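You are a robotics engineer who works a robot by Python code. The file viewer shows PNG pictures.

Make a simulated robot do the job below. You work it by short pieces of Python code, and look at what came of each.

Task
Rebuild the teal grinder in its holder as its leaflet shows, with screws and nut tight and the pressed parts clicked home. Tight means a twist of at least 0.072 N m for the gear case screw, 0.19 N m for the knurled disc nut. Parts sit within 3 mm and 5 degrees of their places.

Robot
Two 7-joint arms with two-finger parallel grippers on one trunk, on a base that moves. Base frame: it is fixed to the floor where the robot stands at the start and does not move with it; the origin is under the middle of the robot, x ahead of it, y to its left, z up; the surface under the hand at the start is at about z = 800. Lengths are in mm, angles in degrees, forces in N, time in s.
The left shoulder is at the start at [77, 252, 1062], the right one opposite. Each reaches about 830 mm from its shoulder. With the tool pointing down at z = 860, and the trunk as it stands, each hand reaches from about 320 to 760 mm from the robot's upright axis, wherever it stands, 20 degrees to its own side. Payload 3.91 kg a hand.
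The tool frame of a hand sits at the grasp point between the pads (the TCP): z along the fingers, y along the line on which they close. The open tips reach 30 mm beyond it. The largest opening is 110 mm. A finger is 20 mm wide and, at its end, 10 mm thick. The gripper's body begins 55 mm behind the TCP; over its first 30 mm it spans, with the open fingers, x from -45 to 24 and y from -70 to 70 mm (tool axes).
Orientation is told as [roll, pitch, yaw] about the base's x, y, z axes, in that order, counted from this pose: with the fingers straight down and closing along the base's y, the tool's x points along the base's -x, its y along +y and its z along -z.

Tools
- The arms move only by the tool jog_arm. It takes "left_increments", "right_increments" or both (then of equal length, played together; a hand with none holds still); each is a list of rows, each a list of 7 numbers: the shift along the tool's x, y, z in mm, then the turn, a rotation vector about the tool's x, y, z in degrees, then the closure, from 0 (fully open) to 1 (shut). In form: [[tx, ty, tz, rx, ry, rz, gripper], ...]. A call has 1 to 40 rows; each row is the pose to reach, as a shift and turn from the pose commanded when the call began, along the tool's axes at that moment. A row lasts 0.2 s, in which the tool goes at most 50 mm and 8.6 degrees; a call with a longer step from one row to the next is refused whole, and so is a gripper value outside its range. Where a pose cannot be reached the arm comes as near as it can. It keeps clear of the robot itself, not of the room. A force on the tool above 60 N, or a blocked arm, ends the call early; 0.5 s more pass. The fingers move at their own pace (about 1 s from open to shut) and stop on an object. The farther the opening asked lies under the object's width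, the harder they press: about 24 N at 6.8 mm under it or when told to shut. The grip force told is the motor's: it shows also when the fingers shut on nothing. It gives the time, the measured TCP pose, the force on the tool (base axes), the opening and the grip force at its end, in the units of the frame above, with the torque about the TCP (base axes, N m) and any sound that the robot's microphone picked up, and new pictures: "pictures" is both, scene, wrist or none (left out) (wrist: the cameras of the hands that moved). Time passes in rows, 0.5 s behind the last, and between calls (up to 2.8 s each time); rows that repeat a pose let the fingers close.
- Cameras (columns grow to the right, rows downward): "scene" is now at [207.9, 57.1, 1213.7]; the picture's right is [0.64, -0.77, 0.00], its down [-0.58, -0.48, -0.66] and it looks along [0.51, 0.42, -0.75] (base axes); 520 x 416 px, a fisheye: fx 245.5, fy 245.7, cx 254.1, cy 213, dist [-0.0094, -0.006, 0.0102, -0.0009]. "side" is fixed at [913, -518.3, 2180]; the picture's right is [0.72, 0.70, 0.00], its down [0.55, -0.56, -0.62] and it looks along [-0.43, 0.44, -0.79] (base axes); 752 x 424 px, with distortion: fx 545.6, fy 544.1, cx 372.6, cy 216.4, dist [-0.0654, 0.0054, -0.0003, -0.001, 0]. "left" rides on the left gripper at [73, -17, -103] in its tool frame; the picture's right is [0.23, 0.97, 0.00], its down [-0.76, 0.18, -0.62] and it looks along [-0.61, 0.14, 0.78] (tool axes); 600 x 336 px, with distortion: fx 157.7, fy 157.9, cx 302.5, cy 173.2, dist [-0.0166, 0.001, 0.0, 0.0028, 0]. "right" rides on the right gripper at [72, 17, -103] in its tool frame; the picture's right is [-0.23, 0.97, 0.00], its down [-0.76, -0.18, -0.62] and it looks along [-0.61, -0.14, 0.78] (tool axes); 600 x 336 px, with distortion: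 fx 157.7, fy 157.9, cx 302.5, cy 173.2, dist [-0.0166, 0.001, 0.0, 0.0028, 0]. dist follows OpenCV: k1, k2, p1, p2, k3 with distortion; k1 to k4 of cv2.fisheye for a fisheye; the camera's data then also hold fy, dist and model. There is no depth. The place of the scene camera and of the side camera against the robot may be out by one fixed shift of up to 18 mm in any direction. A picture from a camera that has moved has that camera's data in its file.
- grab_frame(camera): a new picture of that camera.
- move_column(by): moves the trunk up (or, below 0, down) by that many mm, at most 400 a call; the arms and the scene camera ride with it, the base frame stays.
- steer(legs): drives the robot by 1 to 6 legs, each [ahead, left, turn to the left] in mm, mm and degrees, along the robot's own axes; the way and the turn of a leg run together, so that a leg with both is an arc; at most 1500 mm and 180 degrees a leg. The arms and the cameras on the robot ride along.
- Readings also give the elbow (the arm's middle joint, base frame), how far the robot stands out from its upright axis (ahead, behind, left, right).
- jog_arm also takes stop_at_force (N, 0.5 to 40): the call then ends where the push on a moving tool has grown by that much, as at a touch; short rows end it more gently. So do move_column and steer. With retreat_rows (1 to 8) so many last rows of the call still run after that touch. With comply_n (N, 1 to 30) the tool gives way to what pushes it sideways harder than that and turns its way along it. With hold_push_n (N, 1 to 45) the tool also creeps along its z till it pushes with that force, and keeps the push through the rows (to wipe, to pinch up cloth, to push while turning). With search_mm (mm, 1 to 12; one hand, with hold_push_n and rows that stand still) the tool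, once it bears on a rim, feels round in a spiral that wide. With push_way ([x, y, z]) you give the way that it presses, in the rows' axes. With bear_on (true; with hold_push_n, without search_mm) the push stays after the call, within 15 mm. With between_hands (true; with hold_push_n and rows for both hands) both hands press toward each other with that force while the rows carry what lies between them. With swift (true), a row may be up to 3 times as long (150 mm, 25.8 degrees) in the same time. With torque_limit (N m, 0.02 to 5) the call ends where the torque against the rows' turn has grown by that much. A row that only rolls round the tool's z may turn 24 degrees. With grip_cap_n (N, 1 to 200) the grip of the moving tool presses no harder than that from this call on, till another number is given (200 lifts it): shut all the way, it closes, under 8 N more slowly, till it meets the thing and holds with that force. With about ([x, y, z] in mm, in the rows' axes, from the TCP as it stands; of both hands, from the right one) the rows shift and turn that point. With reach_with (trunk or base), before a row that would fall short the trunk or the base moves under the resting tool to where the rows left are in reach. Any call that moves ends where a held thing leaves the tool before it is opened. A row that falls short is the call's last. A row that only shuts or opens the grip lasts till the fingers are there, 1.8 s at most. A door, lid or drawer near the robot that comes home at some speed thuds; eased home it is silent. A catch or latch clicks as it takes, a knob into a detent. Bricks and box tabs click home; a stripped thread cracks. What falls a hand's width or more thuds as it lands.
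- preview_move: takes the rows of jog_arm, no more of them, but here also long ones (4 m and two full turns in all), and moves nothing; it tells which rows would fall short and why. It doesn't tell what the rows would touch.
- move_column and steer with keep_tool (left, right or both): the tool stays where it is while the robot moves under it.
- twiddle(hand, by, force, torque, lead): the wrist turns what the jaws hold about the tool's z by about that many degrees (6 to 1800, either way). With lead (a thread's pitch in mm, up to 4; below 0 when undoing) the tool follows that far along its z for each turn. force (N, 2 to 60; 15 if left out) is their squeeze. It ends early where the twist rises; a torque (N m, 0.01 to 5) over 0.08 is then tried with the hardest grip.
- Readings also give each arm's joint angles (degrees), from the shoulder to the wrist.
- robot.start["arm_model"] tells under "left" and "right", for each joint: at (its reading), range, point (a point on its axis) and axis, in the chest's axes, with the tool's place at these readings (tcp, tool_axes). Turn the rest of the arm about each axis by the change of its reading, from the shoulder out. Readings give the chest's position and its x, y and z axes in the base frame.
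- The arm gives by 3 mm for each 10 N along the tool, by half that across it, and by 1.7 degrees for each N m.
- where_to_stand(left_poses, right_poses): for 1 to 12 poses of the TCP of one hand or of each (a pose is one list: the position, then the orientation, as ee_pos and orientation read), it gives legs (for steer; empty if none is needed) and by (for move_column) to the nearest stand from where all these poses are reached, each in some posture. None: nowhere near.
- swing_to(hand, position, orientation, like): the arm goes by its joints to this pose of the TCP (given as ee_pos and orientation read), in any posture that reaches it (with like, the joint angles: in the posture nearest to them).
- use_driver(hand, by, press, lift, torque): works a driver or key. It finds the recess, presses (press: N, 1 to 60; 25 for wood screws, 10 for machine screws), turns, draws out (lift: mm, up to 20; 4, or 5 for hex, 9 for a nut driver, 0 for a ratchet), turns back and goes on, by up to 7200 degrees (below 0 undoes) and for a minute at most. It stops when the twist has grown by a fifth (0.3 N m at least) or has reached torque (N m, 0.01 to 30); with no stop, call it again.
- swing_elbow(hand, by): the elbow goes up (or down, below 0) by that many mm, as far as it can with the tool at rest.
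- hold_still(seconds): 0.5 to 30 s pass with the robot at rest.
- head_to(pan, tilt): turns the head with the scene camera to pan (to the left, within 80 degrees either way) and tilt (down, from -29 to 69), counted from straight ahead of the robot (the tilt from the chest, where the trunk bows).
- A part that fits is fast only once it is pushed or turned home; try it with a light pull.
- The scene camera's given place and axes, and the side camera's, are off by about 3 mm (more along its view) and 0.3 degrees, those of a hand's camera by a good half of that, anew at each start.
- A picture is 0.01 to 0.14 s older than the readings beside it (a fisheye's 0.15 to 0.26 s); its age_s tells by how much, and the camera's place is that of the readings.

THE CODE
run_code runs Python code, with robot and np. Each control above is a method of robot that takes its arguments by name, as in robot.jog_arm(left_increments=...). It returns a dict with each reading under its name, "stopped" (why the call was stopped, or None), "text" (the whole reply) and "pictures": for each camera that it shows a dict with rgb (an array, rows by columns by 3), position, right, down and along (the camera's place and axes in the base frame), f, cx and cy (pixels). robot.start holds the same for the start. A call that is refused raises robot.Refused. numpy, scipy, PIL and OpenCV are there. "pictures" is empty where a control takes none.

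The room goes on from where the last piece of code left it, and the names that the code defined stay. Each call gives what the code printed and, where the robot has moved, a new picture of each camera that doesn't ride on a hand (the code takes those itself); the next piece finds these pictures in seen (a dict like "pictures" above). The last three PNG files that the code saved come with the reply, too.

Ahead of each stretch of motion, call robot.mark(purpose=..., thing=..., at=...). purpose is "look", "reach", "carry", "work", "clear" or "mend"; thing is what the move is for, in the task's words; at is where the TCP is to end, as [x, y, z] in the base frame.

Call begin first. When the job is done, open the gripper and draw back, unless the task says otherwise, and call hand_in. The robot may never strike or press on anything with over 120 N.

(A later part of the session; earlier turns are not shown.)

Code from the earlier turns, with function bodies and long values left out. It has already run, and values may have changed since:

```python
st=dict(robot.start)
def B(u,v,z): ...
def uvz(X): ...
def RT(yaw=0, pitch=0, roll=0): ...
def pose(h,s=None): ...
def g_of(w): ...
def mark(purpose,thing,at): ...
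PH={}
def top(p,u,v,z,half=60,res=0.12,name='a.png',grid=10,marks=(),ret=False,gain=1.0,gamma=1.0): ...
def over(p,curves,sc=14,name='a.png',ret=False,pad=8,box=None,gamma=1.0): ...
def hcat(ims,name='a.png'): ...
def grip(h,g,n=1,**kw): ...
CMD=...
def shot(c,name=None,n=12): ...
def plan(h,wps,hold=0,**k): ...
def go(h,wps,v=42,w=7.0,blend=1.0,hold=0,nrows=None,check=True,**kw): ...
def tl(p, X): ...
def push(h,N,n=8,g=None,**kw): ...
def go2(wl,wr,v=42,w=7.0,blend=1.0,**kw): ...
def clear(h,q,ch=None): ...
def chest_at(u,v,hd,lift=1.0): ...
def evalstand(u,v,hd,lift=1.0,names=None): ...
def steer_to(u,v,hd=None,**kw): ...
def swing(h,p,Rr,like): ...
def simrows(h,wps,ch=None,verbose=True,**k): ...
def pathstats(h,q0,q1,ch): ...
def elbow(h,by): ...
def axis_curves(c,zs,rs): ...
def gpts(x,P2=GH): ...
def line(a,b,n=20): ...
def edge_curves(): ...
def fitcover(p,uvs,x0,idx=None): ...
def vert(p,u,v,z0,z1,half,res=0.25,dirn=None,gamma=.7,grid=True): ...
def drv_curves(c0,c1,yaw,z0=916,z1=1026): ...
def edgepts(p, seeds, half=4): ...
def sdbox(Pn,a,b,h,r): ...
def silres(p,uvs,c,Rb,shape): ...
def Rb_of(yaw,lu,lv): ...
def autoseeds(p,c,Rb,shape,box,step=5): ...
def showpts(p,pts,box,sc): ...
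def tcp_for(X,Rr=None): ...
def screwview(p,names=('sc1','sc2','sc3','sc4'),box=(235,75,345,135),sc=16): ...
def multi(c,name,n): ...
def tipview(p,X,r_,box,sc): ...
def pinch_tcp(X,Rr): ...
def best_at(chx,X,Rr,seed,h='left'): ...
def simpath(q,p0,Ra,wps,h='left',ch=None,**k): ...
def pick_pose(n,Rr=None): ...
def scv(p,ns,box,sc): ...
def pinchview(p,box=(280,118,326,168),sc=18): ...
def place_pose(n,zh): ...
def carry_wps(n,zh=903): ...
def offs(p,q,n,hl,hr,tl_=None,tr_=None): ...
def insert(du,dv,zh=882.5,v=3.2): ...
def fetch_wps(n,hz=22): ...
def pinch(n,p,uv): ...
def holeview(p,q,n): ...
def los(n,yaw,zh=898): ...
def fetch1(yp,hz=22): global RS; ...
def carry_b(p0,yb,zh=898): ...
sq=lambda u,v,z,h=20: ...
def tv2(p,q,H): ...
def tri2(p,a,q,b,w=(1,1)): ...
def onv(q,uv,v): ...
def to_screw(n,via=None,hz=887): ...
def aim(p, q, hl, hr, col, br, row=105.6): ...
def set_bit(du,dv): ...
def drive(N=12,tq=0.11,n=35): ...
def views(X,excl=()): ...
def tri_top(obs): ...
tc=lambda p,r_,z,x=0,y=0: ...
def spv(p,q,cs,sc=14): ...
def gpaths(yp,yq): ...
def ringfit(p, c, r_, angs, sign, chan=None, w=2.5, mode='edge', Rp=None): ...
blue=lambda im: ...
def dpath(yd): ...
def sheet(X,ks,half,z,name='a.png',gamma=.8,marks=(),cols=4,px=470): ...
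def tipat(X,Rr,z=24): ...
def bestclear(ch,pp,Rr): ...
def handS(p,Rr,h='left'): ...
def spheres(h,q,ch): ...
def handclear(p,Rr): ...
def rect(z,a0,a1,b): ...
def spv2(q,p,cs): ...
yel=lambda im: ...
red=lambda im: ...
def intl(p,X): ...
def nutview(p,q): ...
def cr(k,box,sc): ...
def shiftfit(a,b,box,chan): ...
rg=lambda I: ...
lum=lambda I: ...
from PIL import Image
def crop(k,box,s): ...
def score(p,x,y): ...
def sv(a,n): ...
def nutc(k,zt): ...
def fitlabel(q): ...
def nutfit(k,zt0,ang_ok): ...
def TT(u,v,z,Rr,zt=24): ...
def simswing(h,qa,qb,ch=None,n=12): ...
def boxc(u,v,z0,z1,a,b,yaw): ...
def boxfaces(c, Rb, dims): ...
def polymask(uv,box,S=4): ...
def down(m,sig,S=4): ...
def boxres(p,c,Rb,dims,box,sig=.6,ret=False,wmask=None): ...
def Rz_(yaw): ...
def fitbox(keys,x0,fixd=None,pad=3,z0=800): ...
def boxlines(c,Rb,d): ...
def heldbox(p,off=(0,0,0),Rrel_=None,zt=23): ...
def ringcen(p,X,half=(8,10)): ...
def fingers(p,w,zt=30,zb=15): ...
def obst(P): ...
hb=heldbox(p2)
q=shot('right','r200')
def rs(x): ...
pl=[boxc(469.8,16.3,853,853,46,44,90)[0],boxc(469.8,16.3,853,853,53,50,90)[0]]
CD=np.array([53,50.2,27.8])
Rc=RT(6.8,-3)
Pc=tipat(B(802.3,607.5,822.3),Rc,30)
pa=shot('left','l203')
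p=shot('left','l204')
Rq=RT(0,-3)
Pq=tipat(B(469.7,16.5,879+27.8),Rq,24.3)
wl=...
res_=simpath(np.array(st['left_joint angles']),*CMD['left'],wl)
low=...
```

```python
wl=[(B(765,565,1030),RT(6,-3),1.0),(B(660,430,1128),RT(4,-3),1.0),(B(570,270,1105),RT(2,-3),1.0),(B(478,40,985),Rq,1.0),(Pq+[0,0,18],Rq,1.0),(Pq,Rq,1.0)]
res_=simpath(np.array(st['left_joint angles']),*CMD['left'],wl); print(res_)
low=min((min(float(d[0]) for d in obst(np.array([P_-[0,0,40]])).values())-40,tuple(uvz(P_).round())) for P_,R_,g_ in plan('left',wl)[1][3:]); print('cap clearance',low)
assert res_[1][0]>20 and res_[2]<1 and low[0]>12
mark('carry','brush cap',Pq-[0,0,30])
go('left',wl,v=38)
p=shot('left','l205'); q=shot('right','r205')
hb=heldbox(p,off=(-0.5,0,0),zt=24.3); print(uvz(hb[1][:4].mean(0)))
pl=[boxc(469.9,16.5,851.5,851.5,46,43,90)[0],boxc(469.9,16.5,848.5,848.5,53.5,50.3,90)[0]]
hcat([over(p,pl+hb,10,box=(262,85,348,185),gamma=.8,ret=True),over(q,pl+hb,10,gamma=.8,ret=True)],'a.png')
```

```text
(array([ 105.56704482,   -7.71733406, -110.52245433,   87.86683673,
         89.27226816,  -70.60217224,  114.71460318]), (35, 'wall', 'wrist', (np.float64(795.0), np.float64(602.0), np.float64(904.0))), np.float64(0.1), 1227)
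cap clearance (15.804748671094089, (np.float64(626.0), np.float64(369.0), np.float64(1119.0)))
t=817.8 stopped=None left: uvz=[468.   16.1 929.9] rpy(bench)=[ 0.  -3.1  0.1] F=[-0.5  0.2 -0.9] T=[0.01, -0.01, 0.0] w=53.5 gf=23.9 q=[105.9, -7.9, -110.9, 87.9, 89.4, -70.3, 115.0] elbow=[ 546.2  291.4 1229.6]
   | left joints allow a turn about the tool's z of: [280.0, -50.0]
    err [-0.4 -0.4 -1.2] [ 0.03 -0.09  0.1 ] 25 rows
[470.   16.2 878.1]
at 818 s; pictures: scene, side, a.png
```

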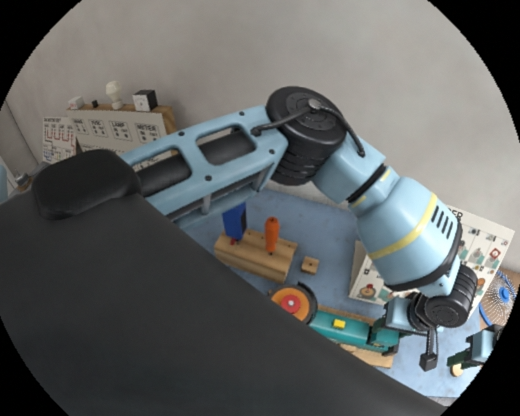

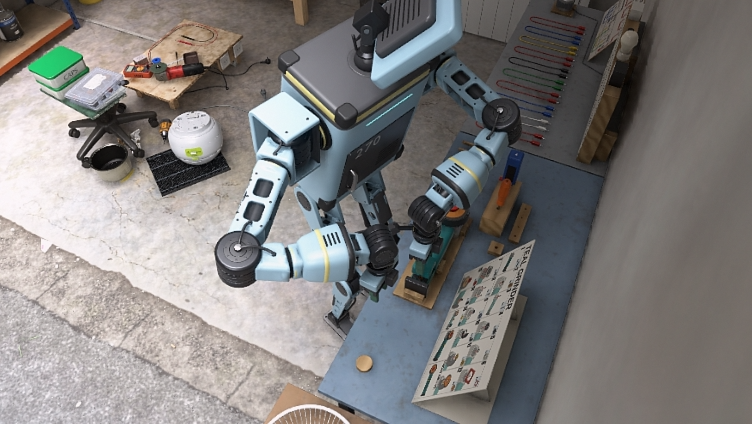

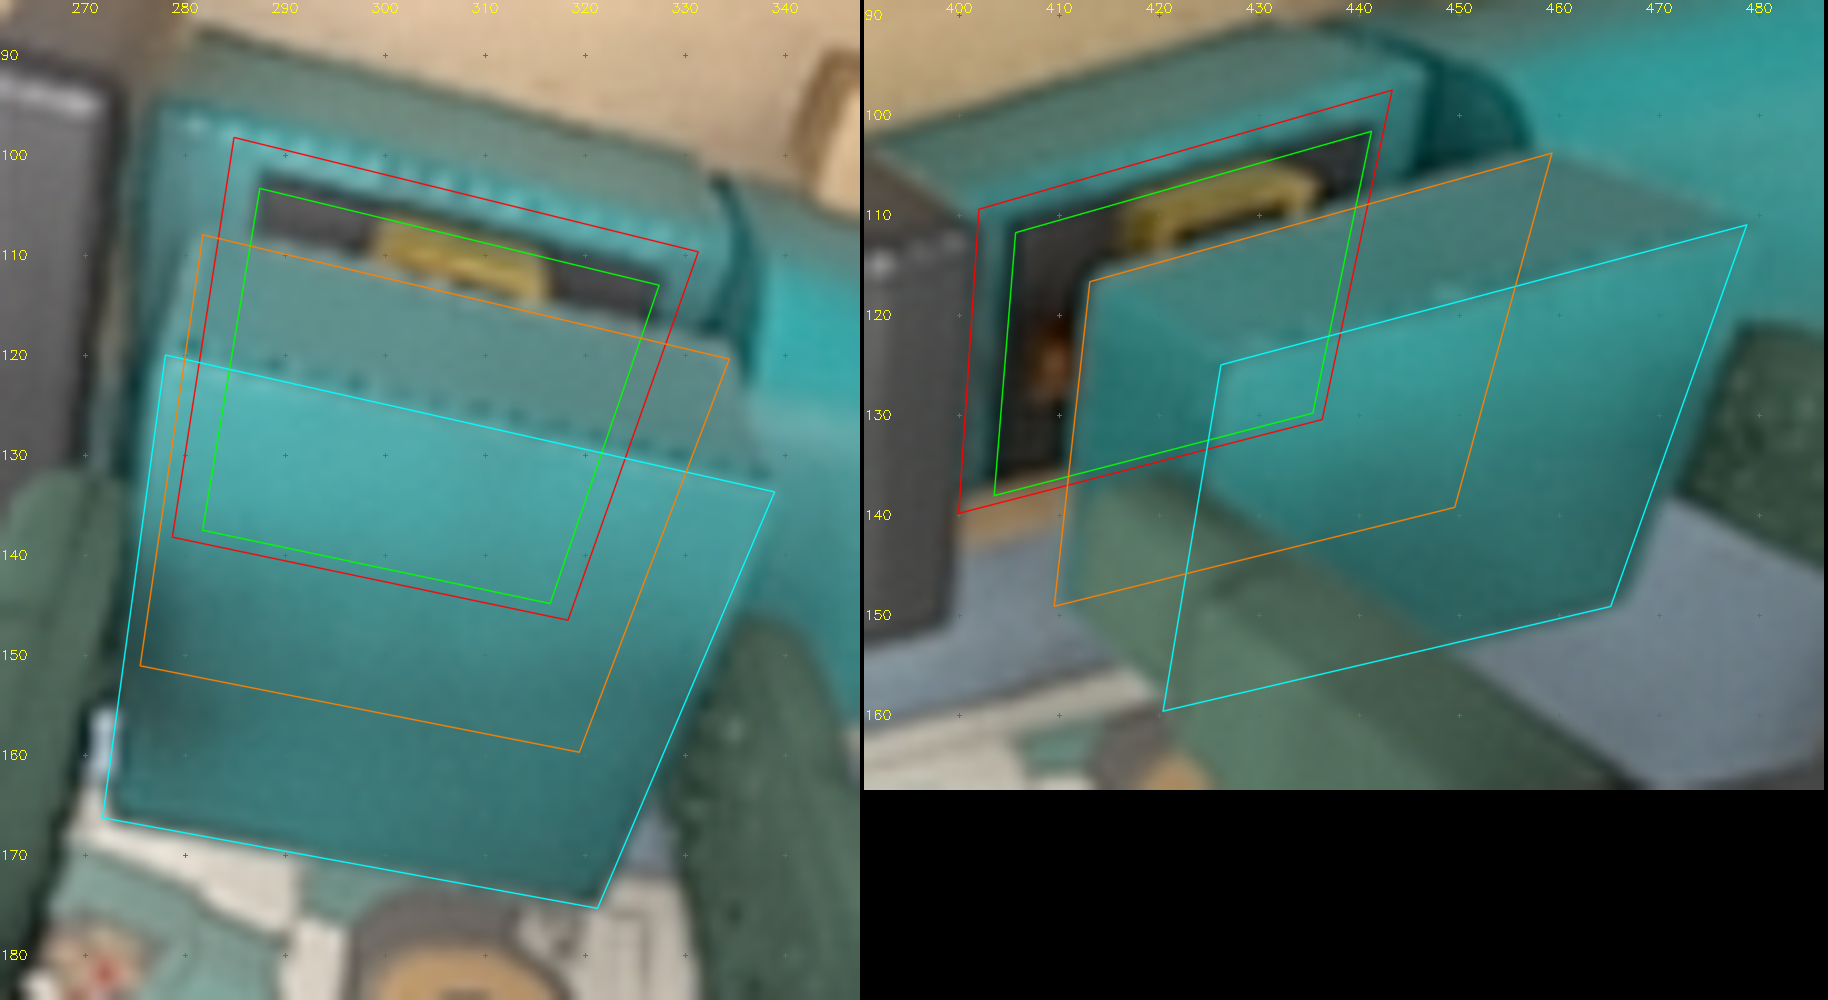

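```python
d=B(0.2,0.3,-14.5)
go('left',[(CMD['left'][0]+d,Rq,1.0)],v=6,stop_at_force=2.5)
p=shot('left','l206'); q=shot('right','r206')
hb=heldbox(p,off=(0,0,0),zt=24.3); print(uvz(hb[1][:4].mean(0)))
hcat([over(p,pl+hb,14,box=(272,95,342,140),gamma=.8,ret=True),over(q,pl+hb,14,box=(395,90,460,150),gamma=.8,ret=True)],'a.png')
hcat([crop(p,272,95,342,140,14,gamma=.8,ret=True),crop(q,395,90,460,150,14,gamma=.8,ret=True)],'b.png')
```

```text
t=819.1 stopped=None left: uvz=[467.6  16.8 915. ] rpy(bench)=[ 0.  -3.1  0.1] F=[-0.5  0.1 -0.8] T=[0.05, 0.04, -0.01] w=53.5 gf=23.8 q=[104.4, -8.2, -111.9, 87.1, 88.1, -69.4, 115.1] elbow=[ 550.1  291.2 1221.7]
   | left joints allow a turn about the tool's z of: [280.0, -60.0]
    err [-0.9  0.1 -1.2] [ 0.03 -0.09  0.1 ] 5 rows
[469.2  16.9 863.4]
at 819 s; pictures: scene, side, a.png, b.png
```

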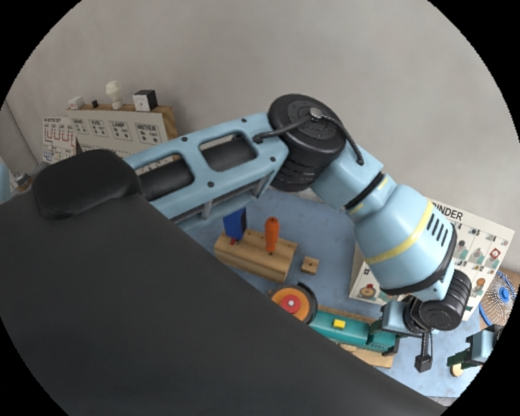

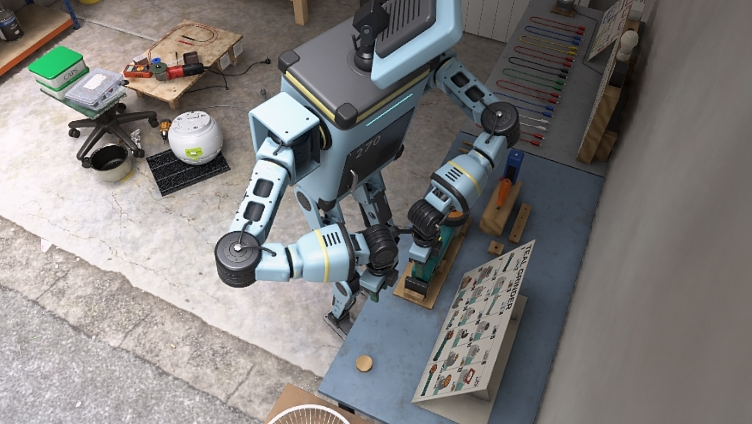

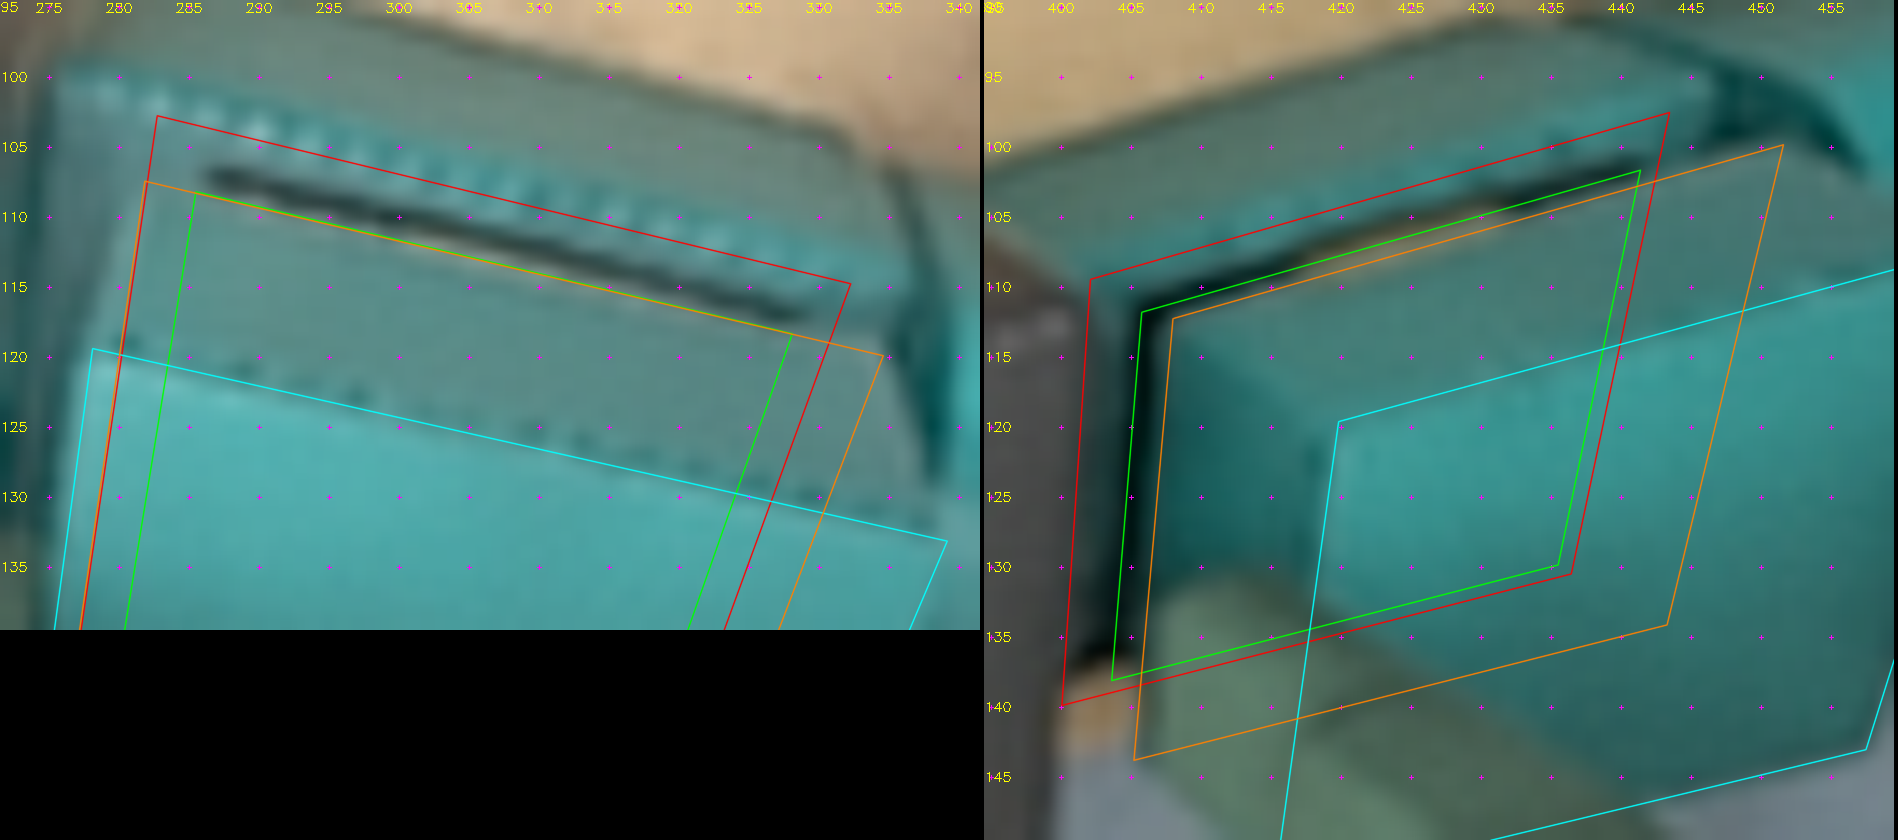

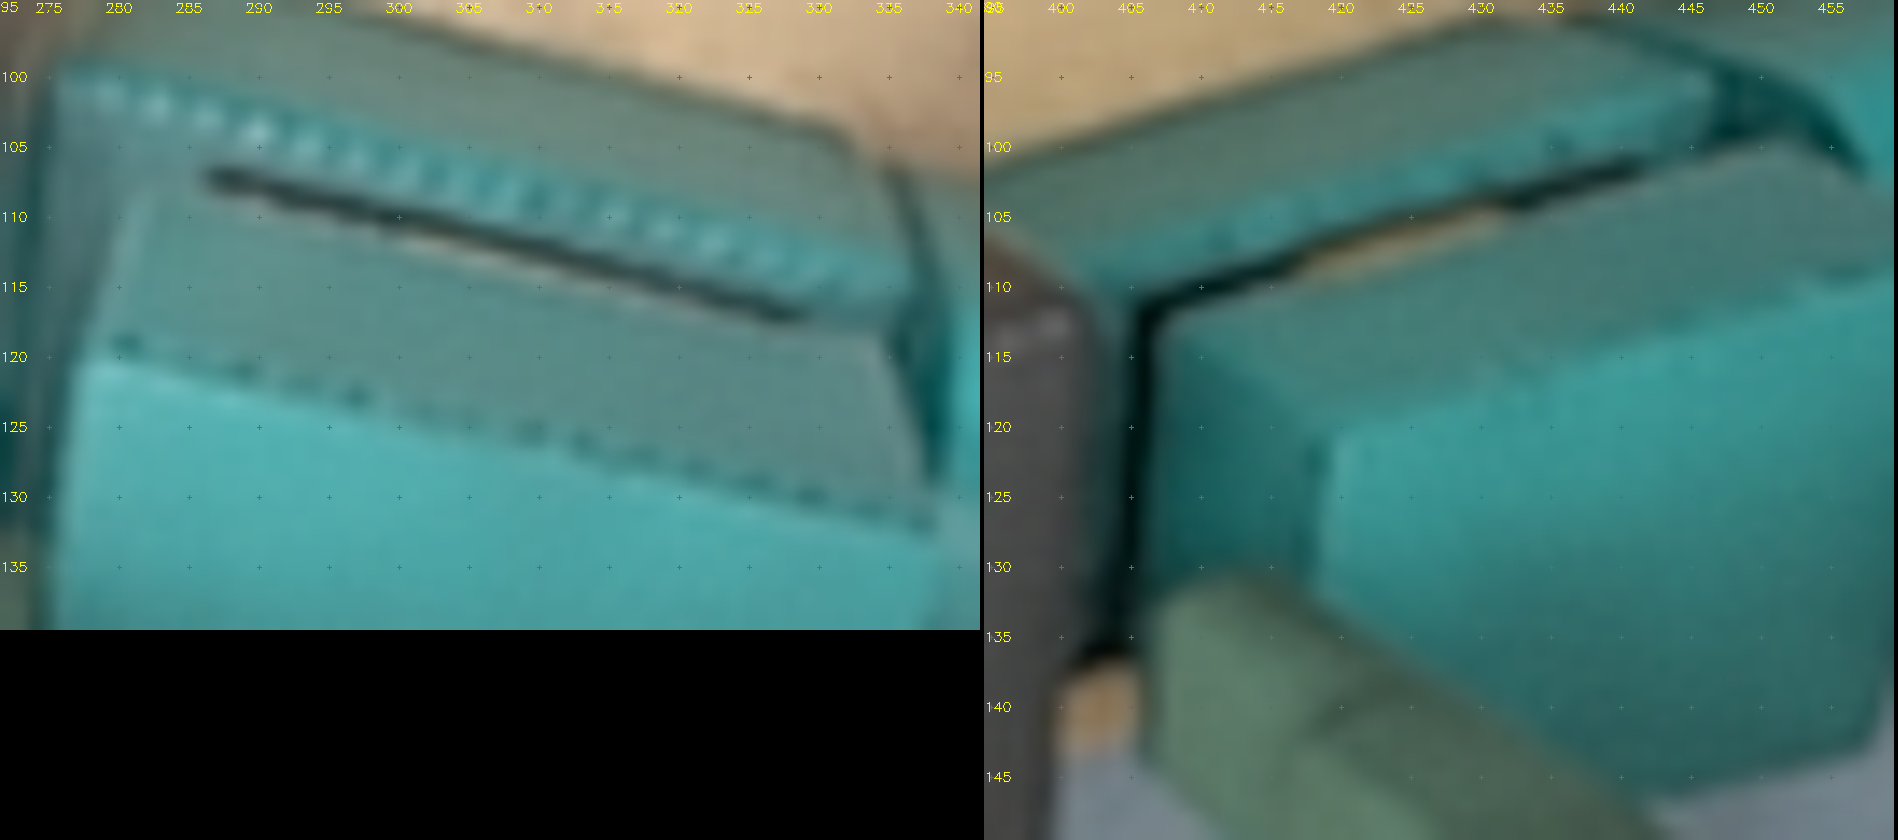

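```python
P0=CMD['left'][0]+B(0.6,0.3,0)
go('left',[(P0-[0,0,1],Rq,1.0),(P0-[0,0,19],Rq,1.0)],v=2.0,blend=0,stop_at_force=3)
p=shot('left','l207'); q=shot('right','r207')
hb=heldbox(p,off=(0,0,0),zt=24.3); print(uvz(hb[1][:4].mean(0)))
hcat([over(p,pl+hb,14,box=(272,95,342,140),gamma=.8,ret=True),over(q,pl+hb,14,box=(395,90,460,150),gamma=.8,ret=True)],'a.png')
```

```text
t=821.7 stopped=stopped in row 10 (left hand): the force on the tool changed by as much as was asked; the commanded pose now lies on the row's line, as far along as the tool got left: uvz=[469.   17.4 902.8] rpy(bench)=[-0.1 -3.1 -0. ] F=[-0.6 -0.1  1.1] T=[-0.12, 0.03, -0.01] w=53.5 gf=23.6 q=[102.8, -8.4, -112.7, 86.2, 86.8, -68.6, 114.9] elbow=[ 543.8  288.8 1209.7]
   | left joints allow a turn about the tool's z of: [280.0, -60.0]
   | stopped in row 10 (left hand): the force on the tool changed by as much as was asked; the commanded pose now lies on the row's line, as far along as the tool got
    err [0.2 0.3 5.9] [-0.06 -0.13 -0.01] 12 rows
[470.6  17.6 850.5]
at 822 s; pictures: scene, side, a.png
```

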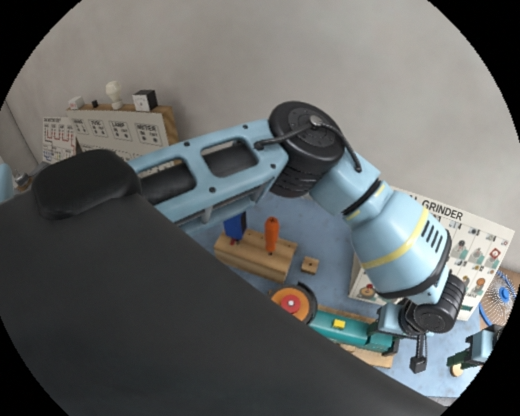

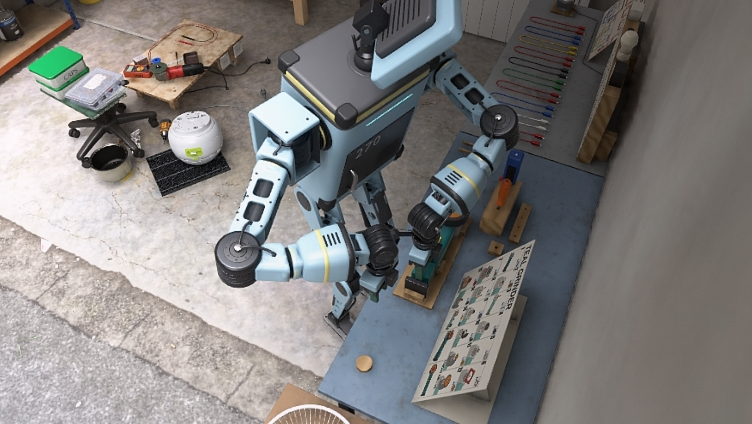

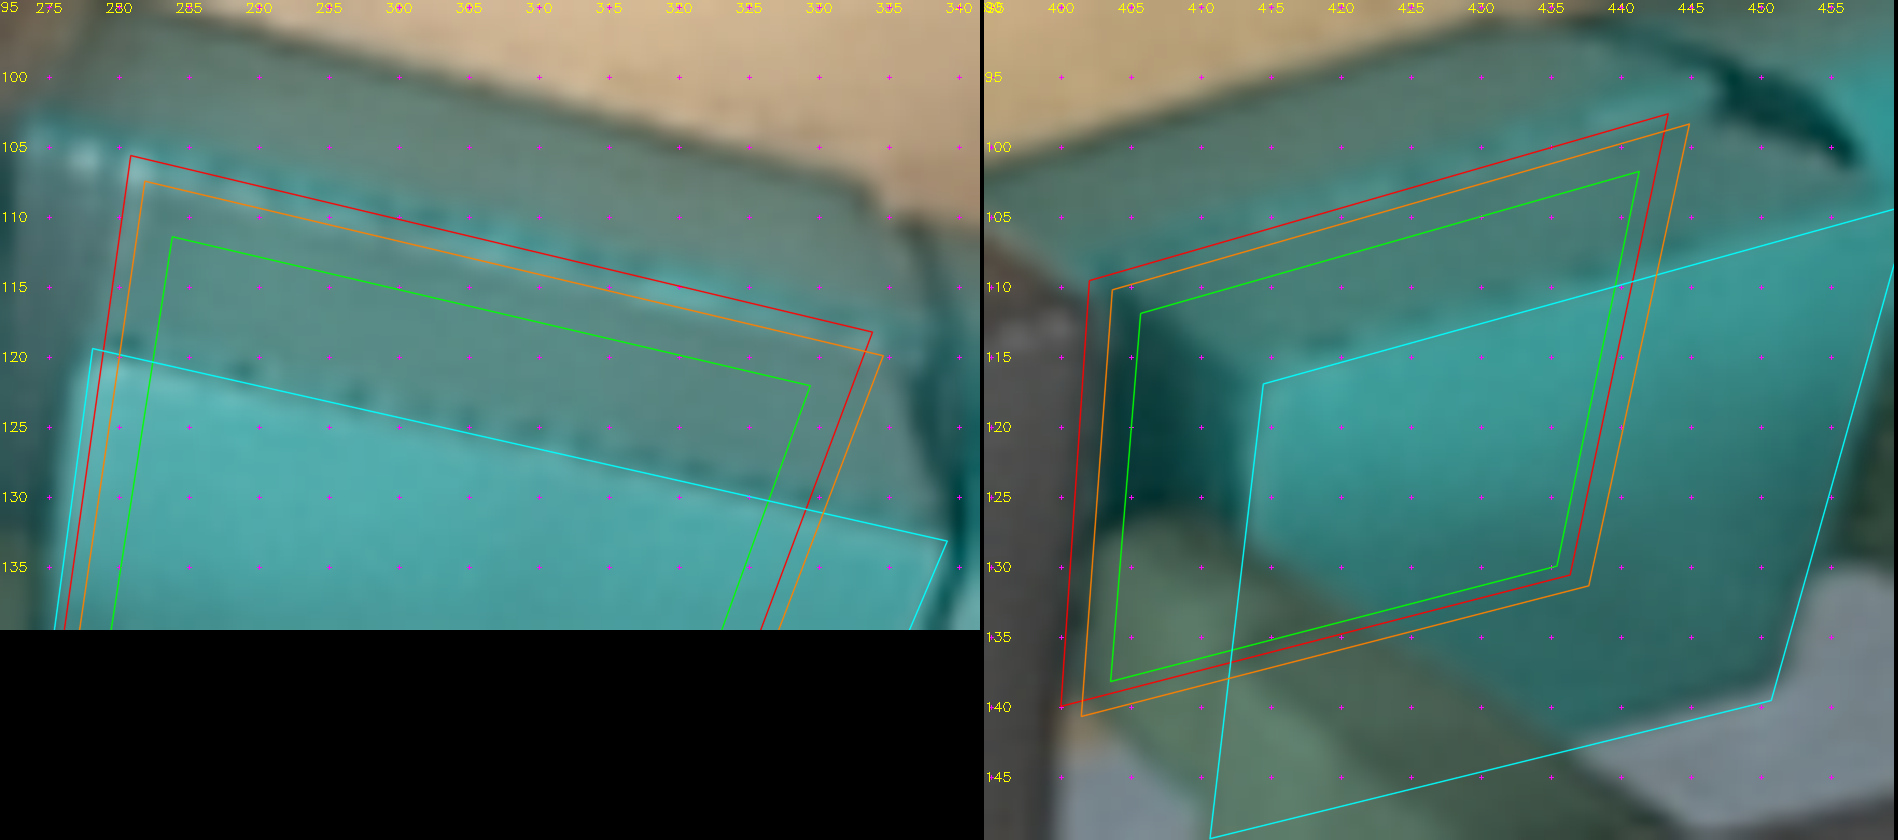

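```python
mark('work','brush cap',pose('left')[0]-[0,0,2])
dn=[float(x) for x in pose('left')[1].T@np.array([0,0,-1.])]
r=push('left',9,n=8,push_way=dn); print('mean',uvz(st['left_mean force']),'T bench',uvz(np.array(st['left_torque'])*100)/100)
p=shot('left','l208'); q=shot('right','r208')
hb=heldbox(p,off=(0,0,0),zt=24.3); print(uvz(hb[1][:4].mean(0)))
hcat([over(p,pl+hb,14,box=(272,95,342,140),gamma=.8,ret=True),over(q,pl+hb,14,box=(395,90,460,150),gamma=.8,ret=True)],'a.png')
```

```text
t=823.5 stopped=None left: uvz=[469.   17.8 902.3] rpy(bench)=[-0.8 -3.   0.1] F=[-0.4  0.4  9.7] T=[-0.37, -0.01, 0.0] w=53.5 gf=24.3 q=[102.7, -8.0, -112.7, 86.6, 86.3, -68.0, 115.2] elbow=[ 545.9  290.6 1208.4]
   | left joints allow a turn about the tool's z of: [280.0, -60.0]
mean [-0.6 -0.2  7.4] T bench [-0.353  0.111  0.   ]
[470.2  17.1 849.9]
at 824 s; pictures: scene, side, a.png
```

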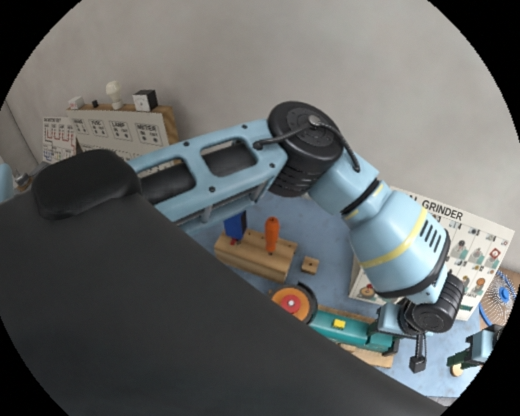

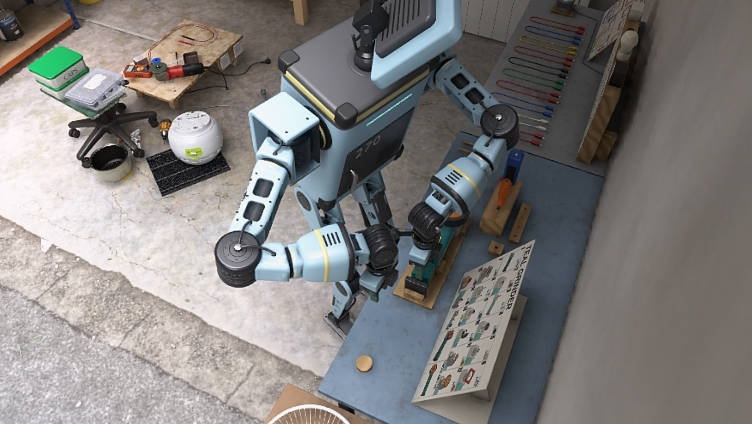

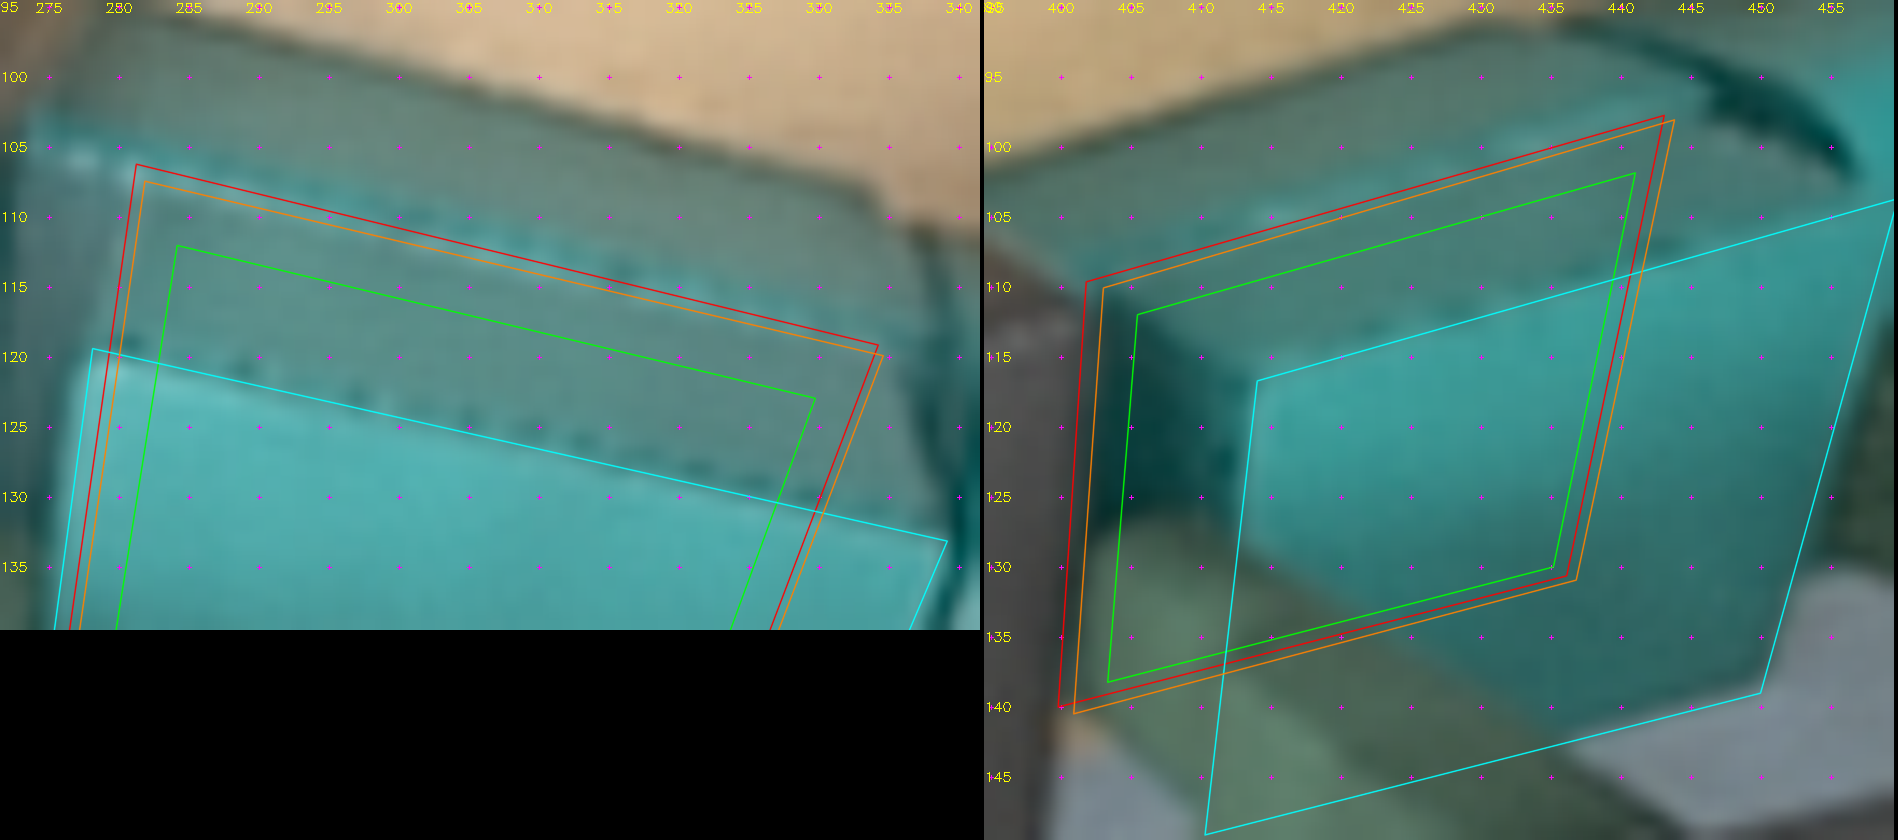

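```python
mark('work','brush cap',B(469.9,17,906))
go('left',[(CMD['left'][0]+[0,0,4.2],RT(0,-3),1.0)],nrows=1)
grip('left',g_of(60))
p=shot('left','l209'); q=shot('right','r209')
Rv=RT(0,0)
go('left',[(B(469.5,17.1,913),RT(0,-1.5),g_of(60)),(B(469.9,17.1,914),Rv,g_of(30)),(B(469.9,17.1,912),Rv,1.0)],v=10,blend=.5)
p2=shot('left','l210'); q2=shot('right','r210')
cs=boxlines(B(469.9,17,848.5+13.9),Rz_(90),CD)
hcat([over(p2,cs,11,box=(262,90,348,180),gamma=.8,ret=True),over(q2,cs,13,box=(392,88,465,155),gamma=.8,ret=True)],'a.png')
```

```text
t=824.2 stopped=None left: uvz=[469.3  17.  903.1] rpy(bench)=[ 0.4 -2.8 -0.2] F=[-0.1 -2.8 -0.4] T=[-0.18, -0.01, -0.08] w=53.5 gf=24.0 q=[102.7, -8.5, -112.5, 85.7, 87.3, -69.2, 114.2] elbow=[ 546.4  287.4 1210.5]
   | left joints allow a turn about the tool's z of: [280.0, -60.0]
    err [ 0.1 -0.6  0.8] [ 0.31  0.32 -0.18] 1 rows
t=824.7 stopped=None left: uvz=[468.9  18.8 903. ] rpy(bench)=[ 0.6 -2.9 -0.1] F=[0.4 0.7 3.1] T=[-0.08, 0.0, 0.01] w=60.0 gf=0.1 q=[102.7, -8.5, -112.5, 85.8, 87.3, -69.4, 114.2] elbow=[ 542.   286.8 1210.4]
   | left joints allow a turn about the tool's z of: [280.0, -60.0]
t=826.4 stopped=None left: uvz=[468.1  17.5 911. ] rpy(bench)=[ 0.6 -0.1 -0.3] F=[-0.4  1.   0.2] T=[-0.01, 0.0, -0.01] w=0.3 gf=17.0 q=[102.5, -7.5, -110.6, 85.1, 89.9, -70.2, 111.5] elbow=[ 550.5  295.4 1206.1]
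   | left joints allow a turn about the tool's z of: [280.0, -60.0]
    err [-1.8  0.4 -1. ] [ 0.6  0.1 -0.3] 6 rows
at 826 s; pictures: scene, side, a.png
```

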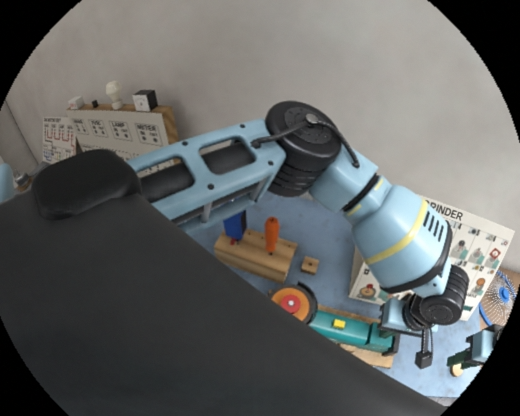

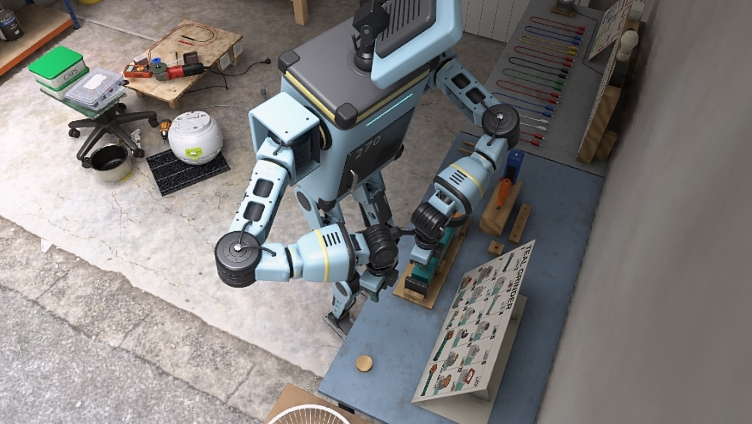

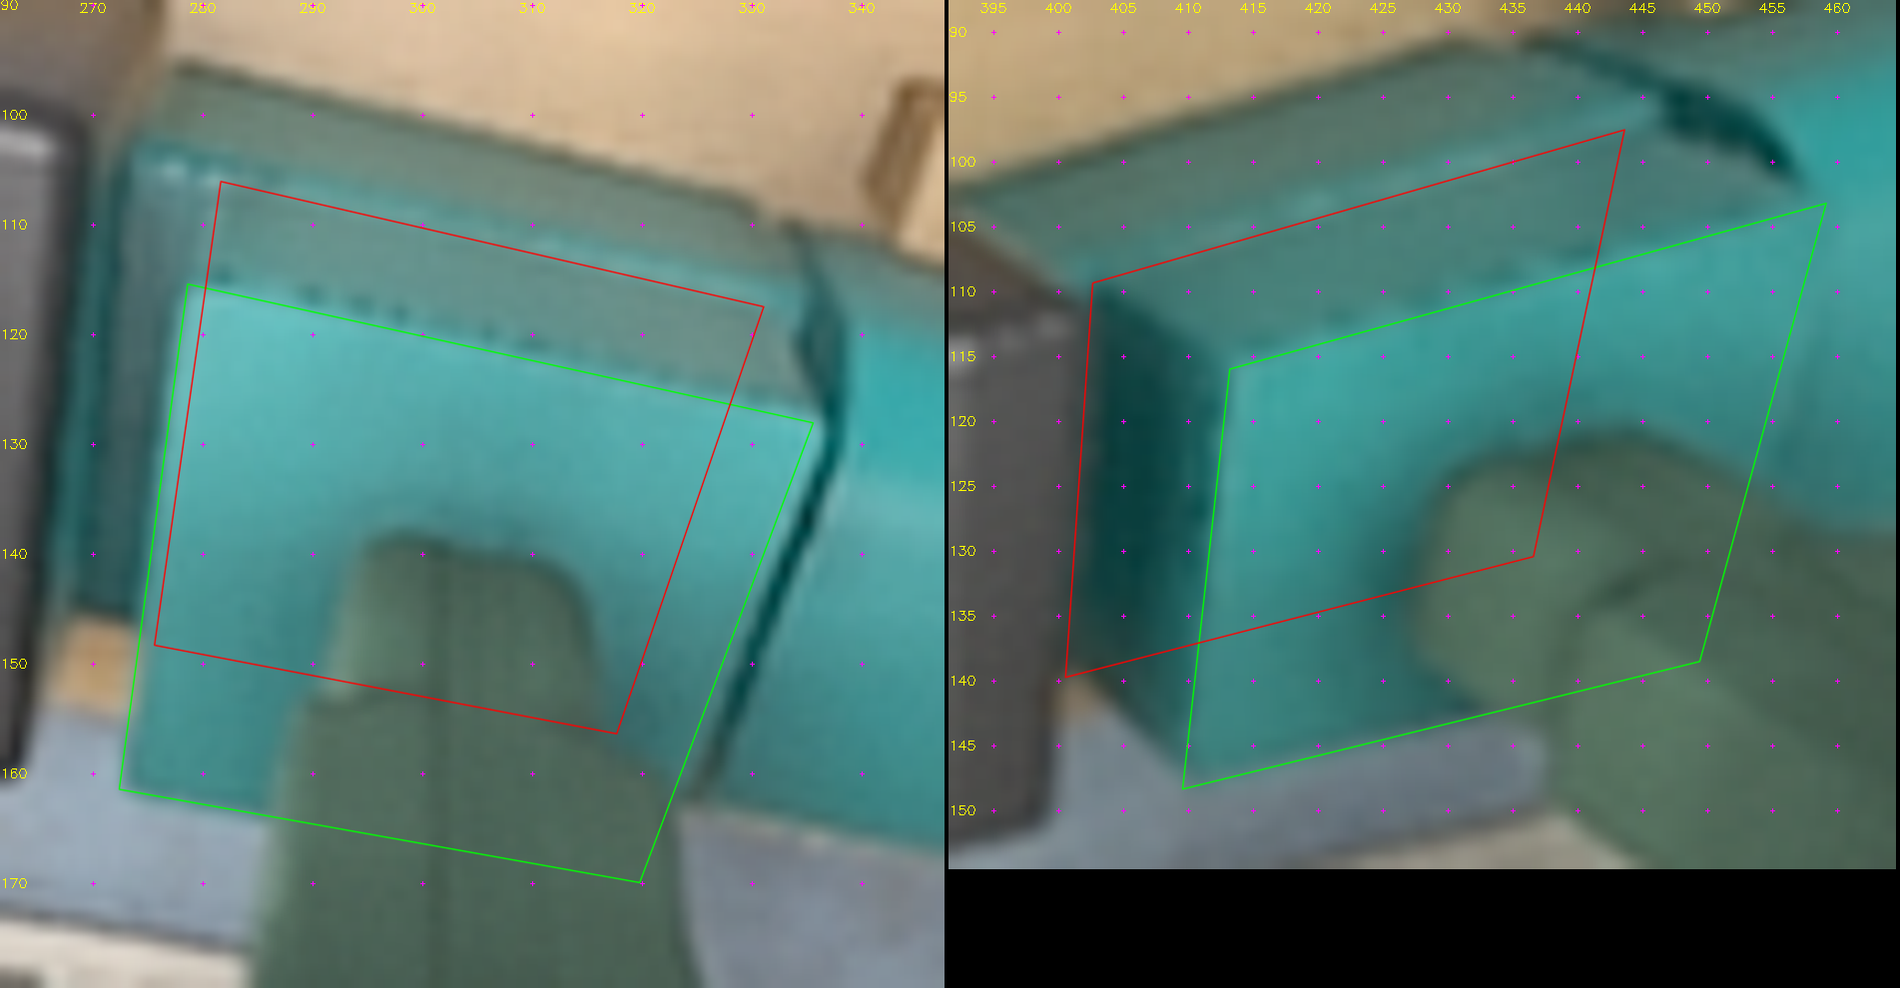

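```python
mark('work','brush cap',B(469.9,17,906))
r=push('left',20,n=10); print('mean',uvz(st['left_mean force']),'T bench',uvz(np.array(st['left_torque'])*100)/100)
p2=shot('left','l211'); q2=shot('right','r211')
print('cap',shiftfit(PH['r210'],q2,(400,106,425,130),lum),'body',shiftfit(PH['r210'],q2,(385,85,440,103),lum))
hcat([over(p2,cs,11,box=(262,90,348,180),gamma=.8,ret=True),over(q2,cs,13,box=(392,88,465,155),gamma=.8,ret=True)],'a.png')
```

```text
t=828.7 stopped=None left: uvz=[468.6  17.7 905.8] rpy(bench)=[ 0.3 -0.1 -0.2] F=[ 0.1  0.7 21. ] T=[0.02, 0.05, -0.01] w=0.3 gf=18.1 q=[101.7, -7.5, -110.8, 84.7, 89.2, -69.8, 111.4] elbow=[ 544.9  294.6 1206. ]
   | left joints allow a turn about the tool's z of: [280.0, -60.0]
   | heard: snap
mean [-0.1  1.1 16.7] T bench [ 0.035  0.041 -0.01 ]
cap (array([-0.91,  0.3 ]), np.float64(0.02)) body (array([-0.32,  0.51]), np.float64(0.01))
at 829 s; pictures: scene, side, a.png
```

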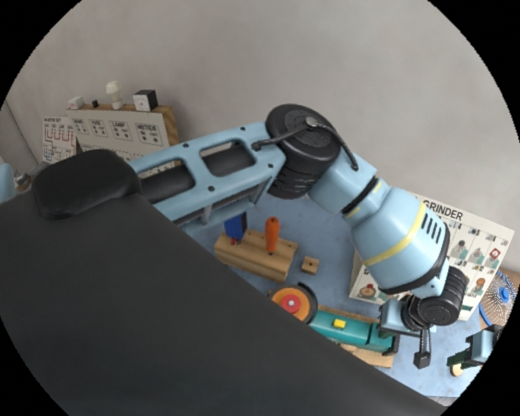

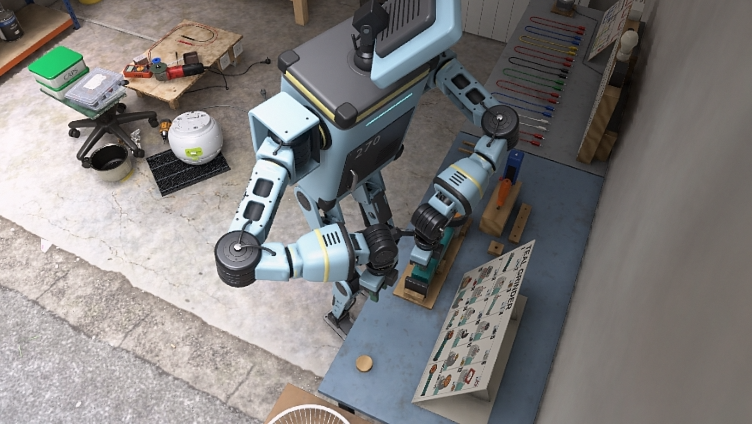

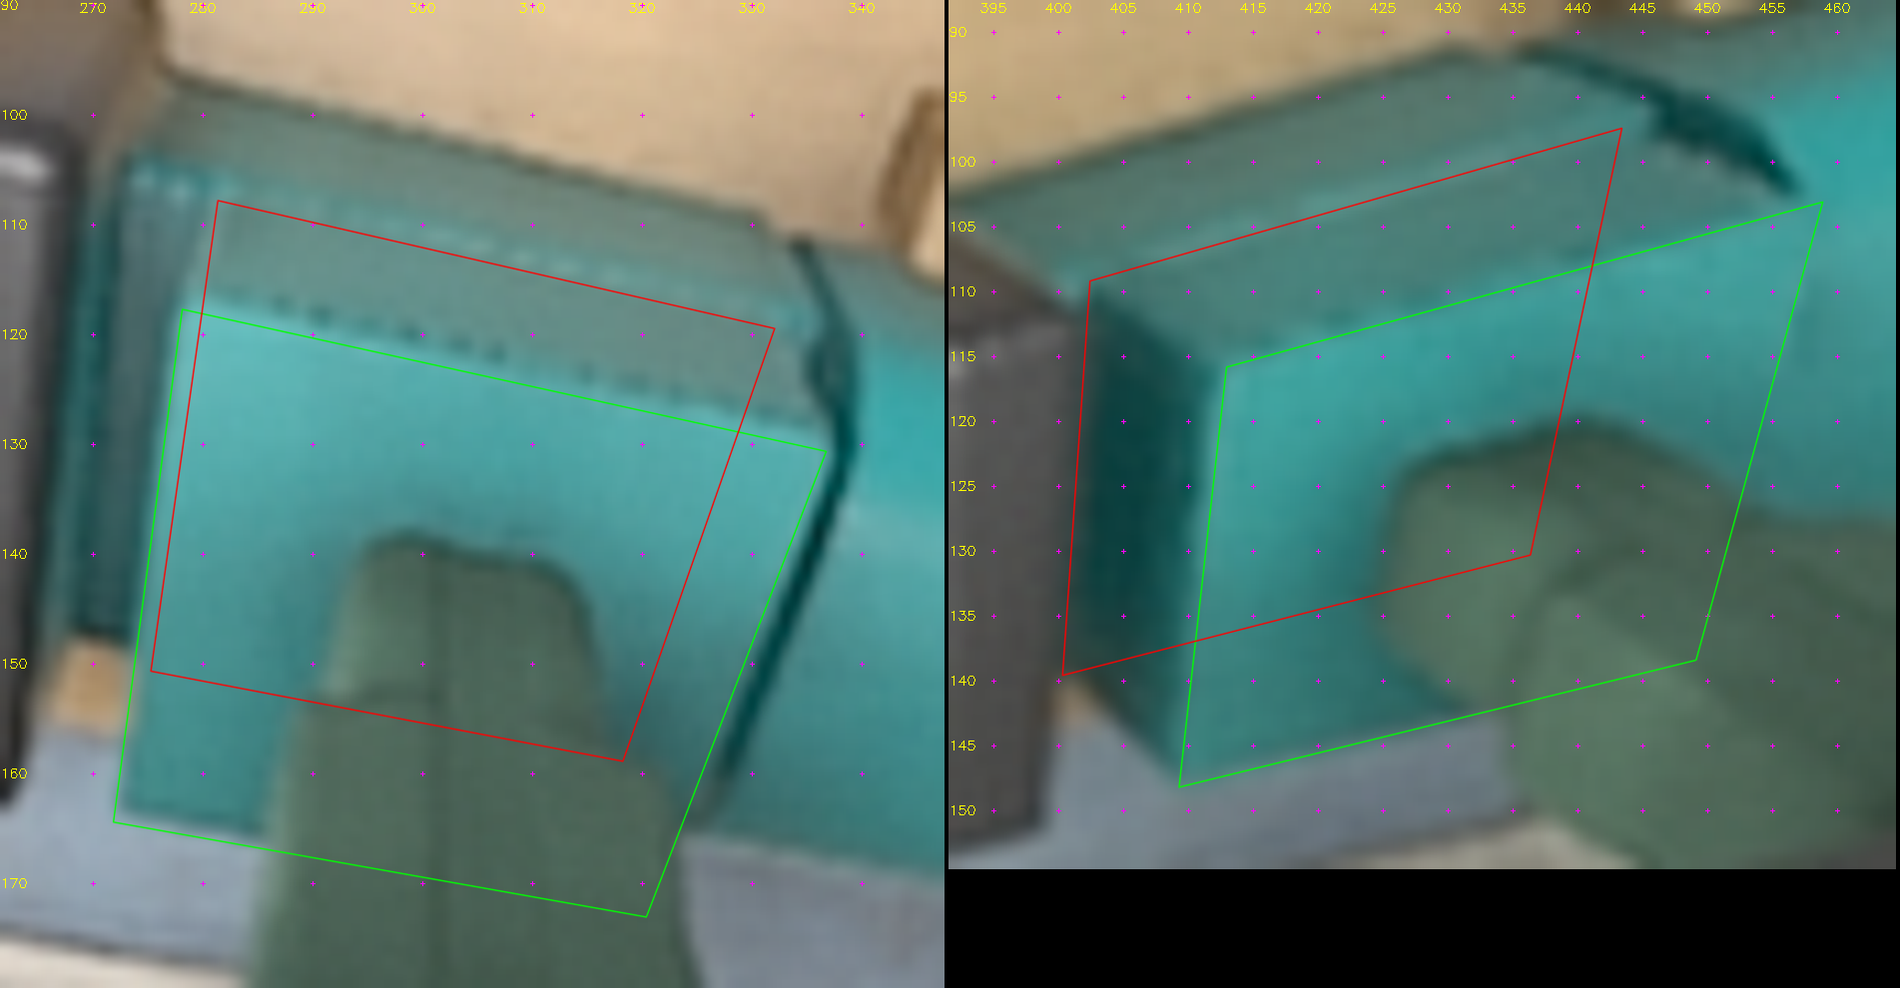

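```python
Pe=B(415,110,1060)
wl=[(pose('left')[0]+[0,0,25],Rv,0.9),(B(450,55,1000),Rv,0.4),(Pe,RT(0,0),0.0)]
res_=simpath(np.array(st['left_joint angles']),*CMD['left'],wl); print(res_)
assert res_[1][0]>20 and res_[2]<1
mark('clear','brush cap',Pe)
go2(wl,[(B(385,-165,1000),RT(-5),0.0)],v=36)
p=shot('left','l212'); q=shot('right','r212'); s=shot('scene','s212'); d_=shot('side','d212')
Image.fromarray(p['rgb']).resize((1800,1008),Image.LANCZOS).save('a.png')
Image.fromarray(q['rgb']).resize((1800,1008),Image.LANCZOS).save('b.png')
top(p,470,125,880,half=200,res=0.3,name='c.png',grid=0)
```

```text
(array([118.54604405,   6.6829123 , -98.15232811, 116.6074199 ,
        99.93900635, -78.10102053, 126.64344623]), (123, 'leafback', 'lug', (np.float64(469.0), np.float64(18.0), np.float64(899.0))), np.float64(0.2), 1308)
t=830.8 stopped=None left: uvz=[ 416.1  108.2 1063.2] rpy(bench)=[ 0.5 -0.1  0.1] F=[ 0.7 -0.7 -0.7] T=[0.04, 0.02, 0.0] w=110.0 gf=0.1 q=[118.6, 6.3, -97.6, 116.0, 100.4, -78.9, 126.6] elbow=[ 571.9  368.  1306. ]
   | left joints allow a turn about the tool's z of: [300.0, -70.0]
   | right joints allow a turn about the tool's z of: [300.0, -30.0]
    err [ 1.1 -1.8  3.2] 8 rows
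t=830.8 stopped=None right: uvz=[ 383.9 -164.1 1000.2] rpy(bench)=[-0.1 -0.2 -4.9] F=[ 0.1 -0.1  0.5] T=[0.03, 0.01, 0.01] w=109.8 gf=0.0 q=[100.9, 70.4, -94.3, 130.1, -96.0, 84.9, -133.8] elbow=[ 137.1 -344.1 1220.3]
   | left joints allow a turn about the tool's z of: [300.0, -70.0]
   | right joints allow a turn about the tool's z of: [300.0, -30.0]
    err [-1.1  0.9  0.2] 8 rows
at 831 s; pictures: scene, side, a.png, b.png, c.png
```

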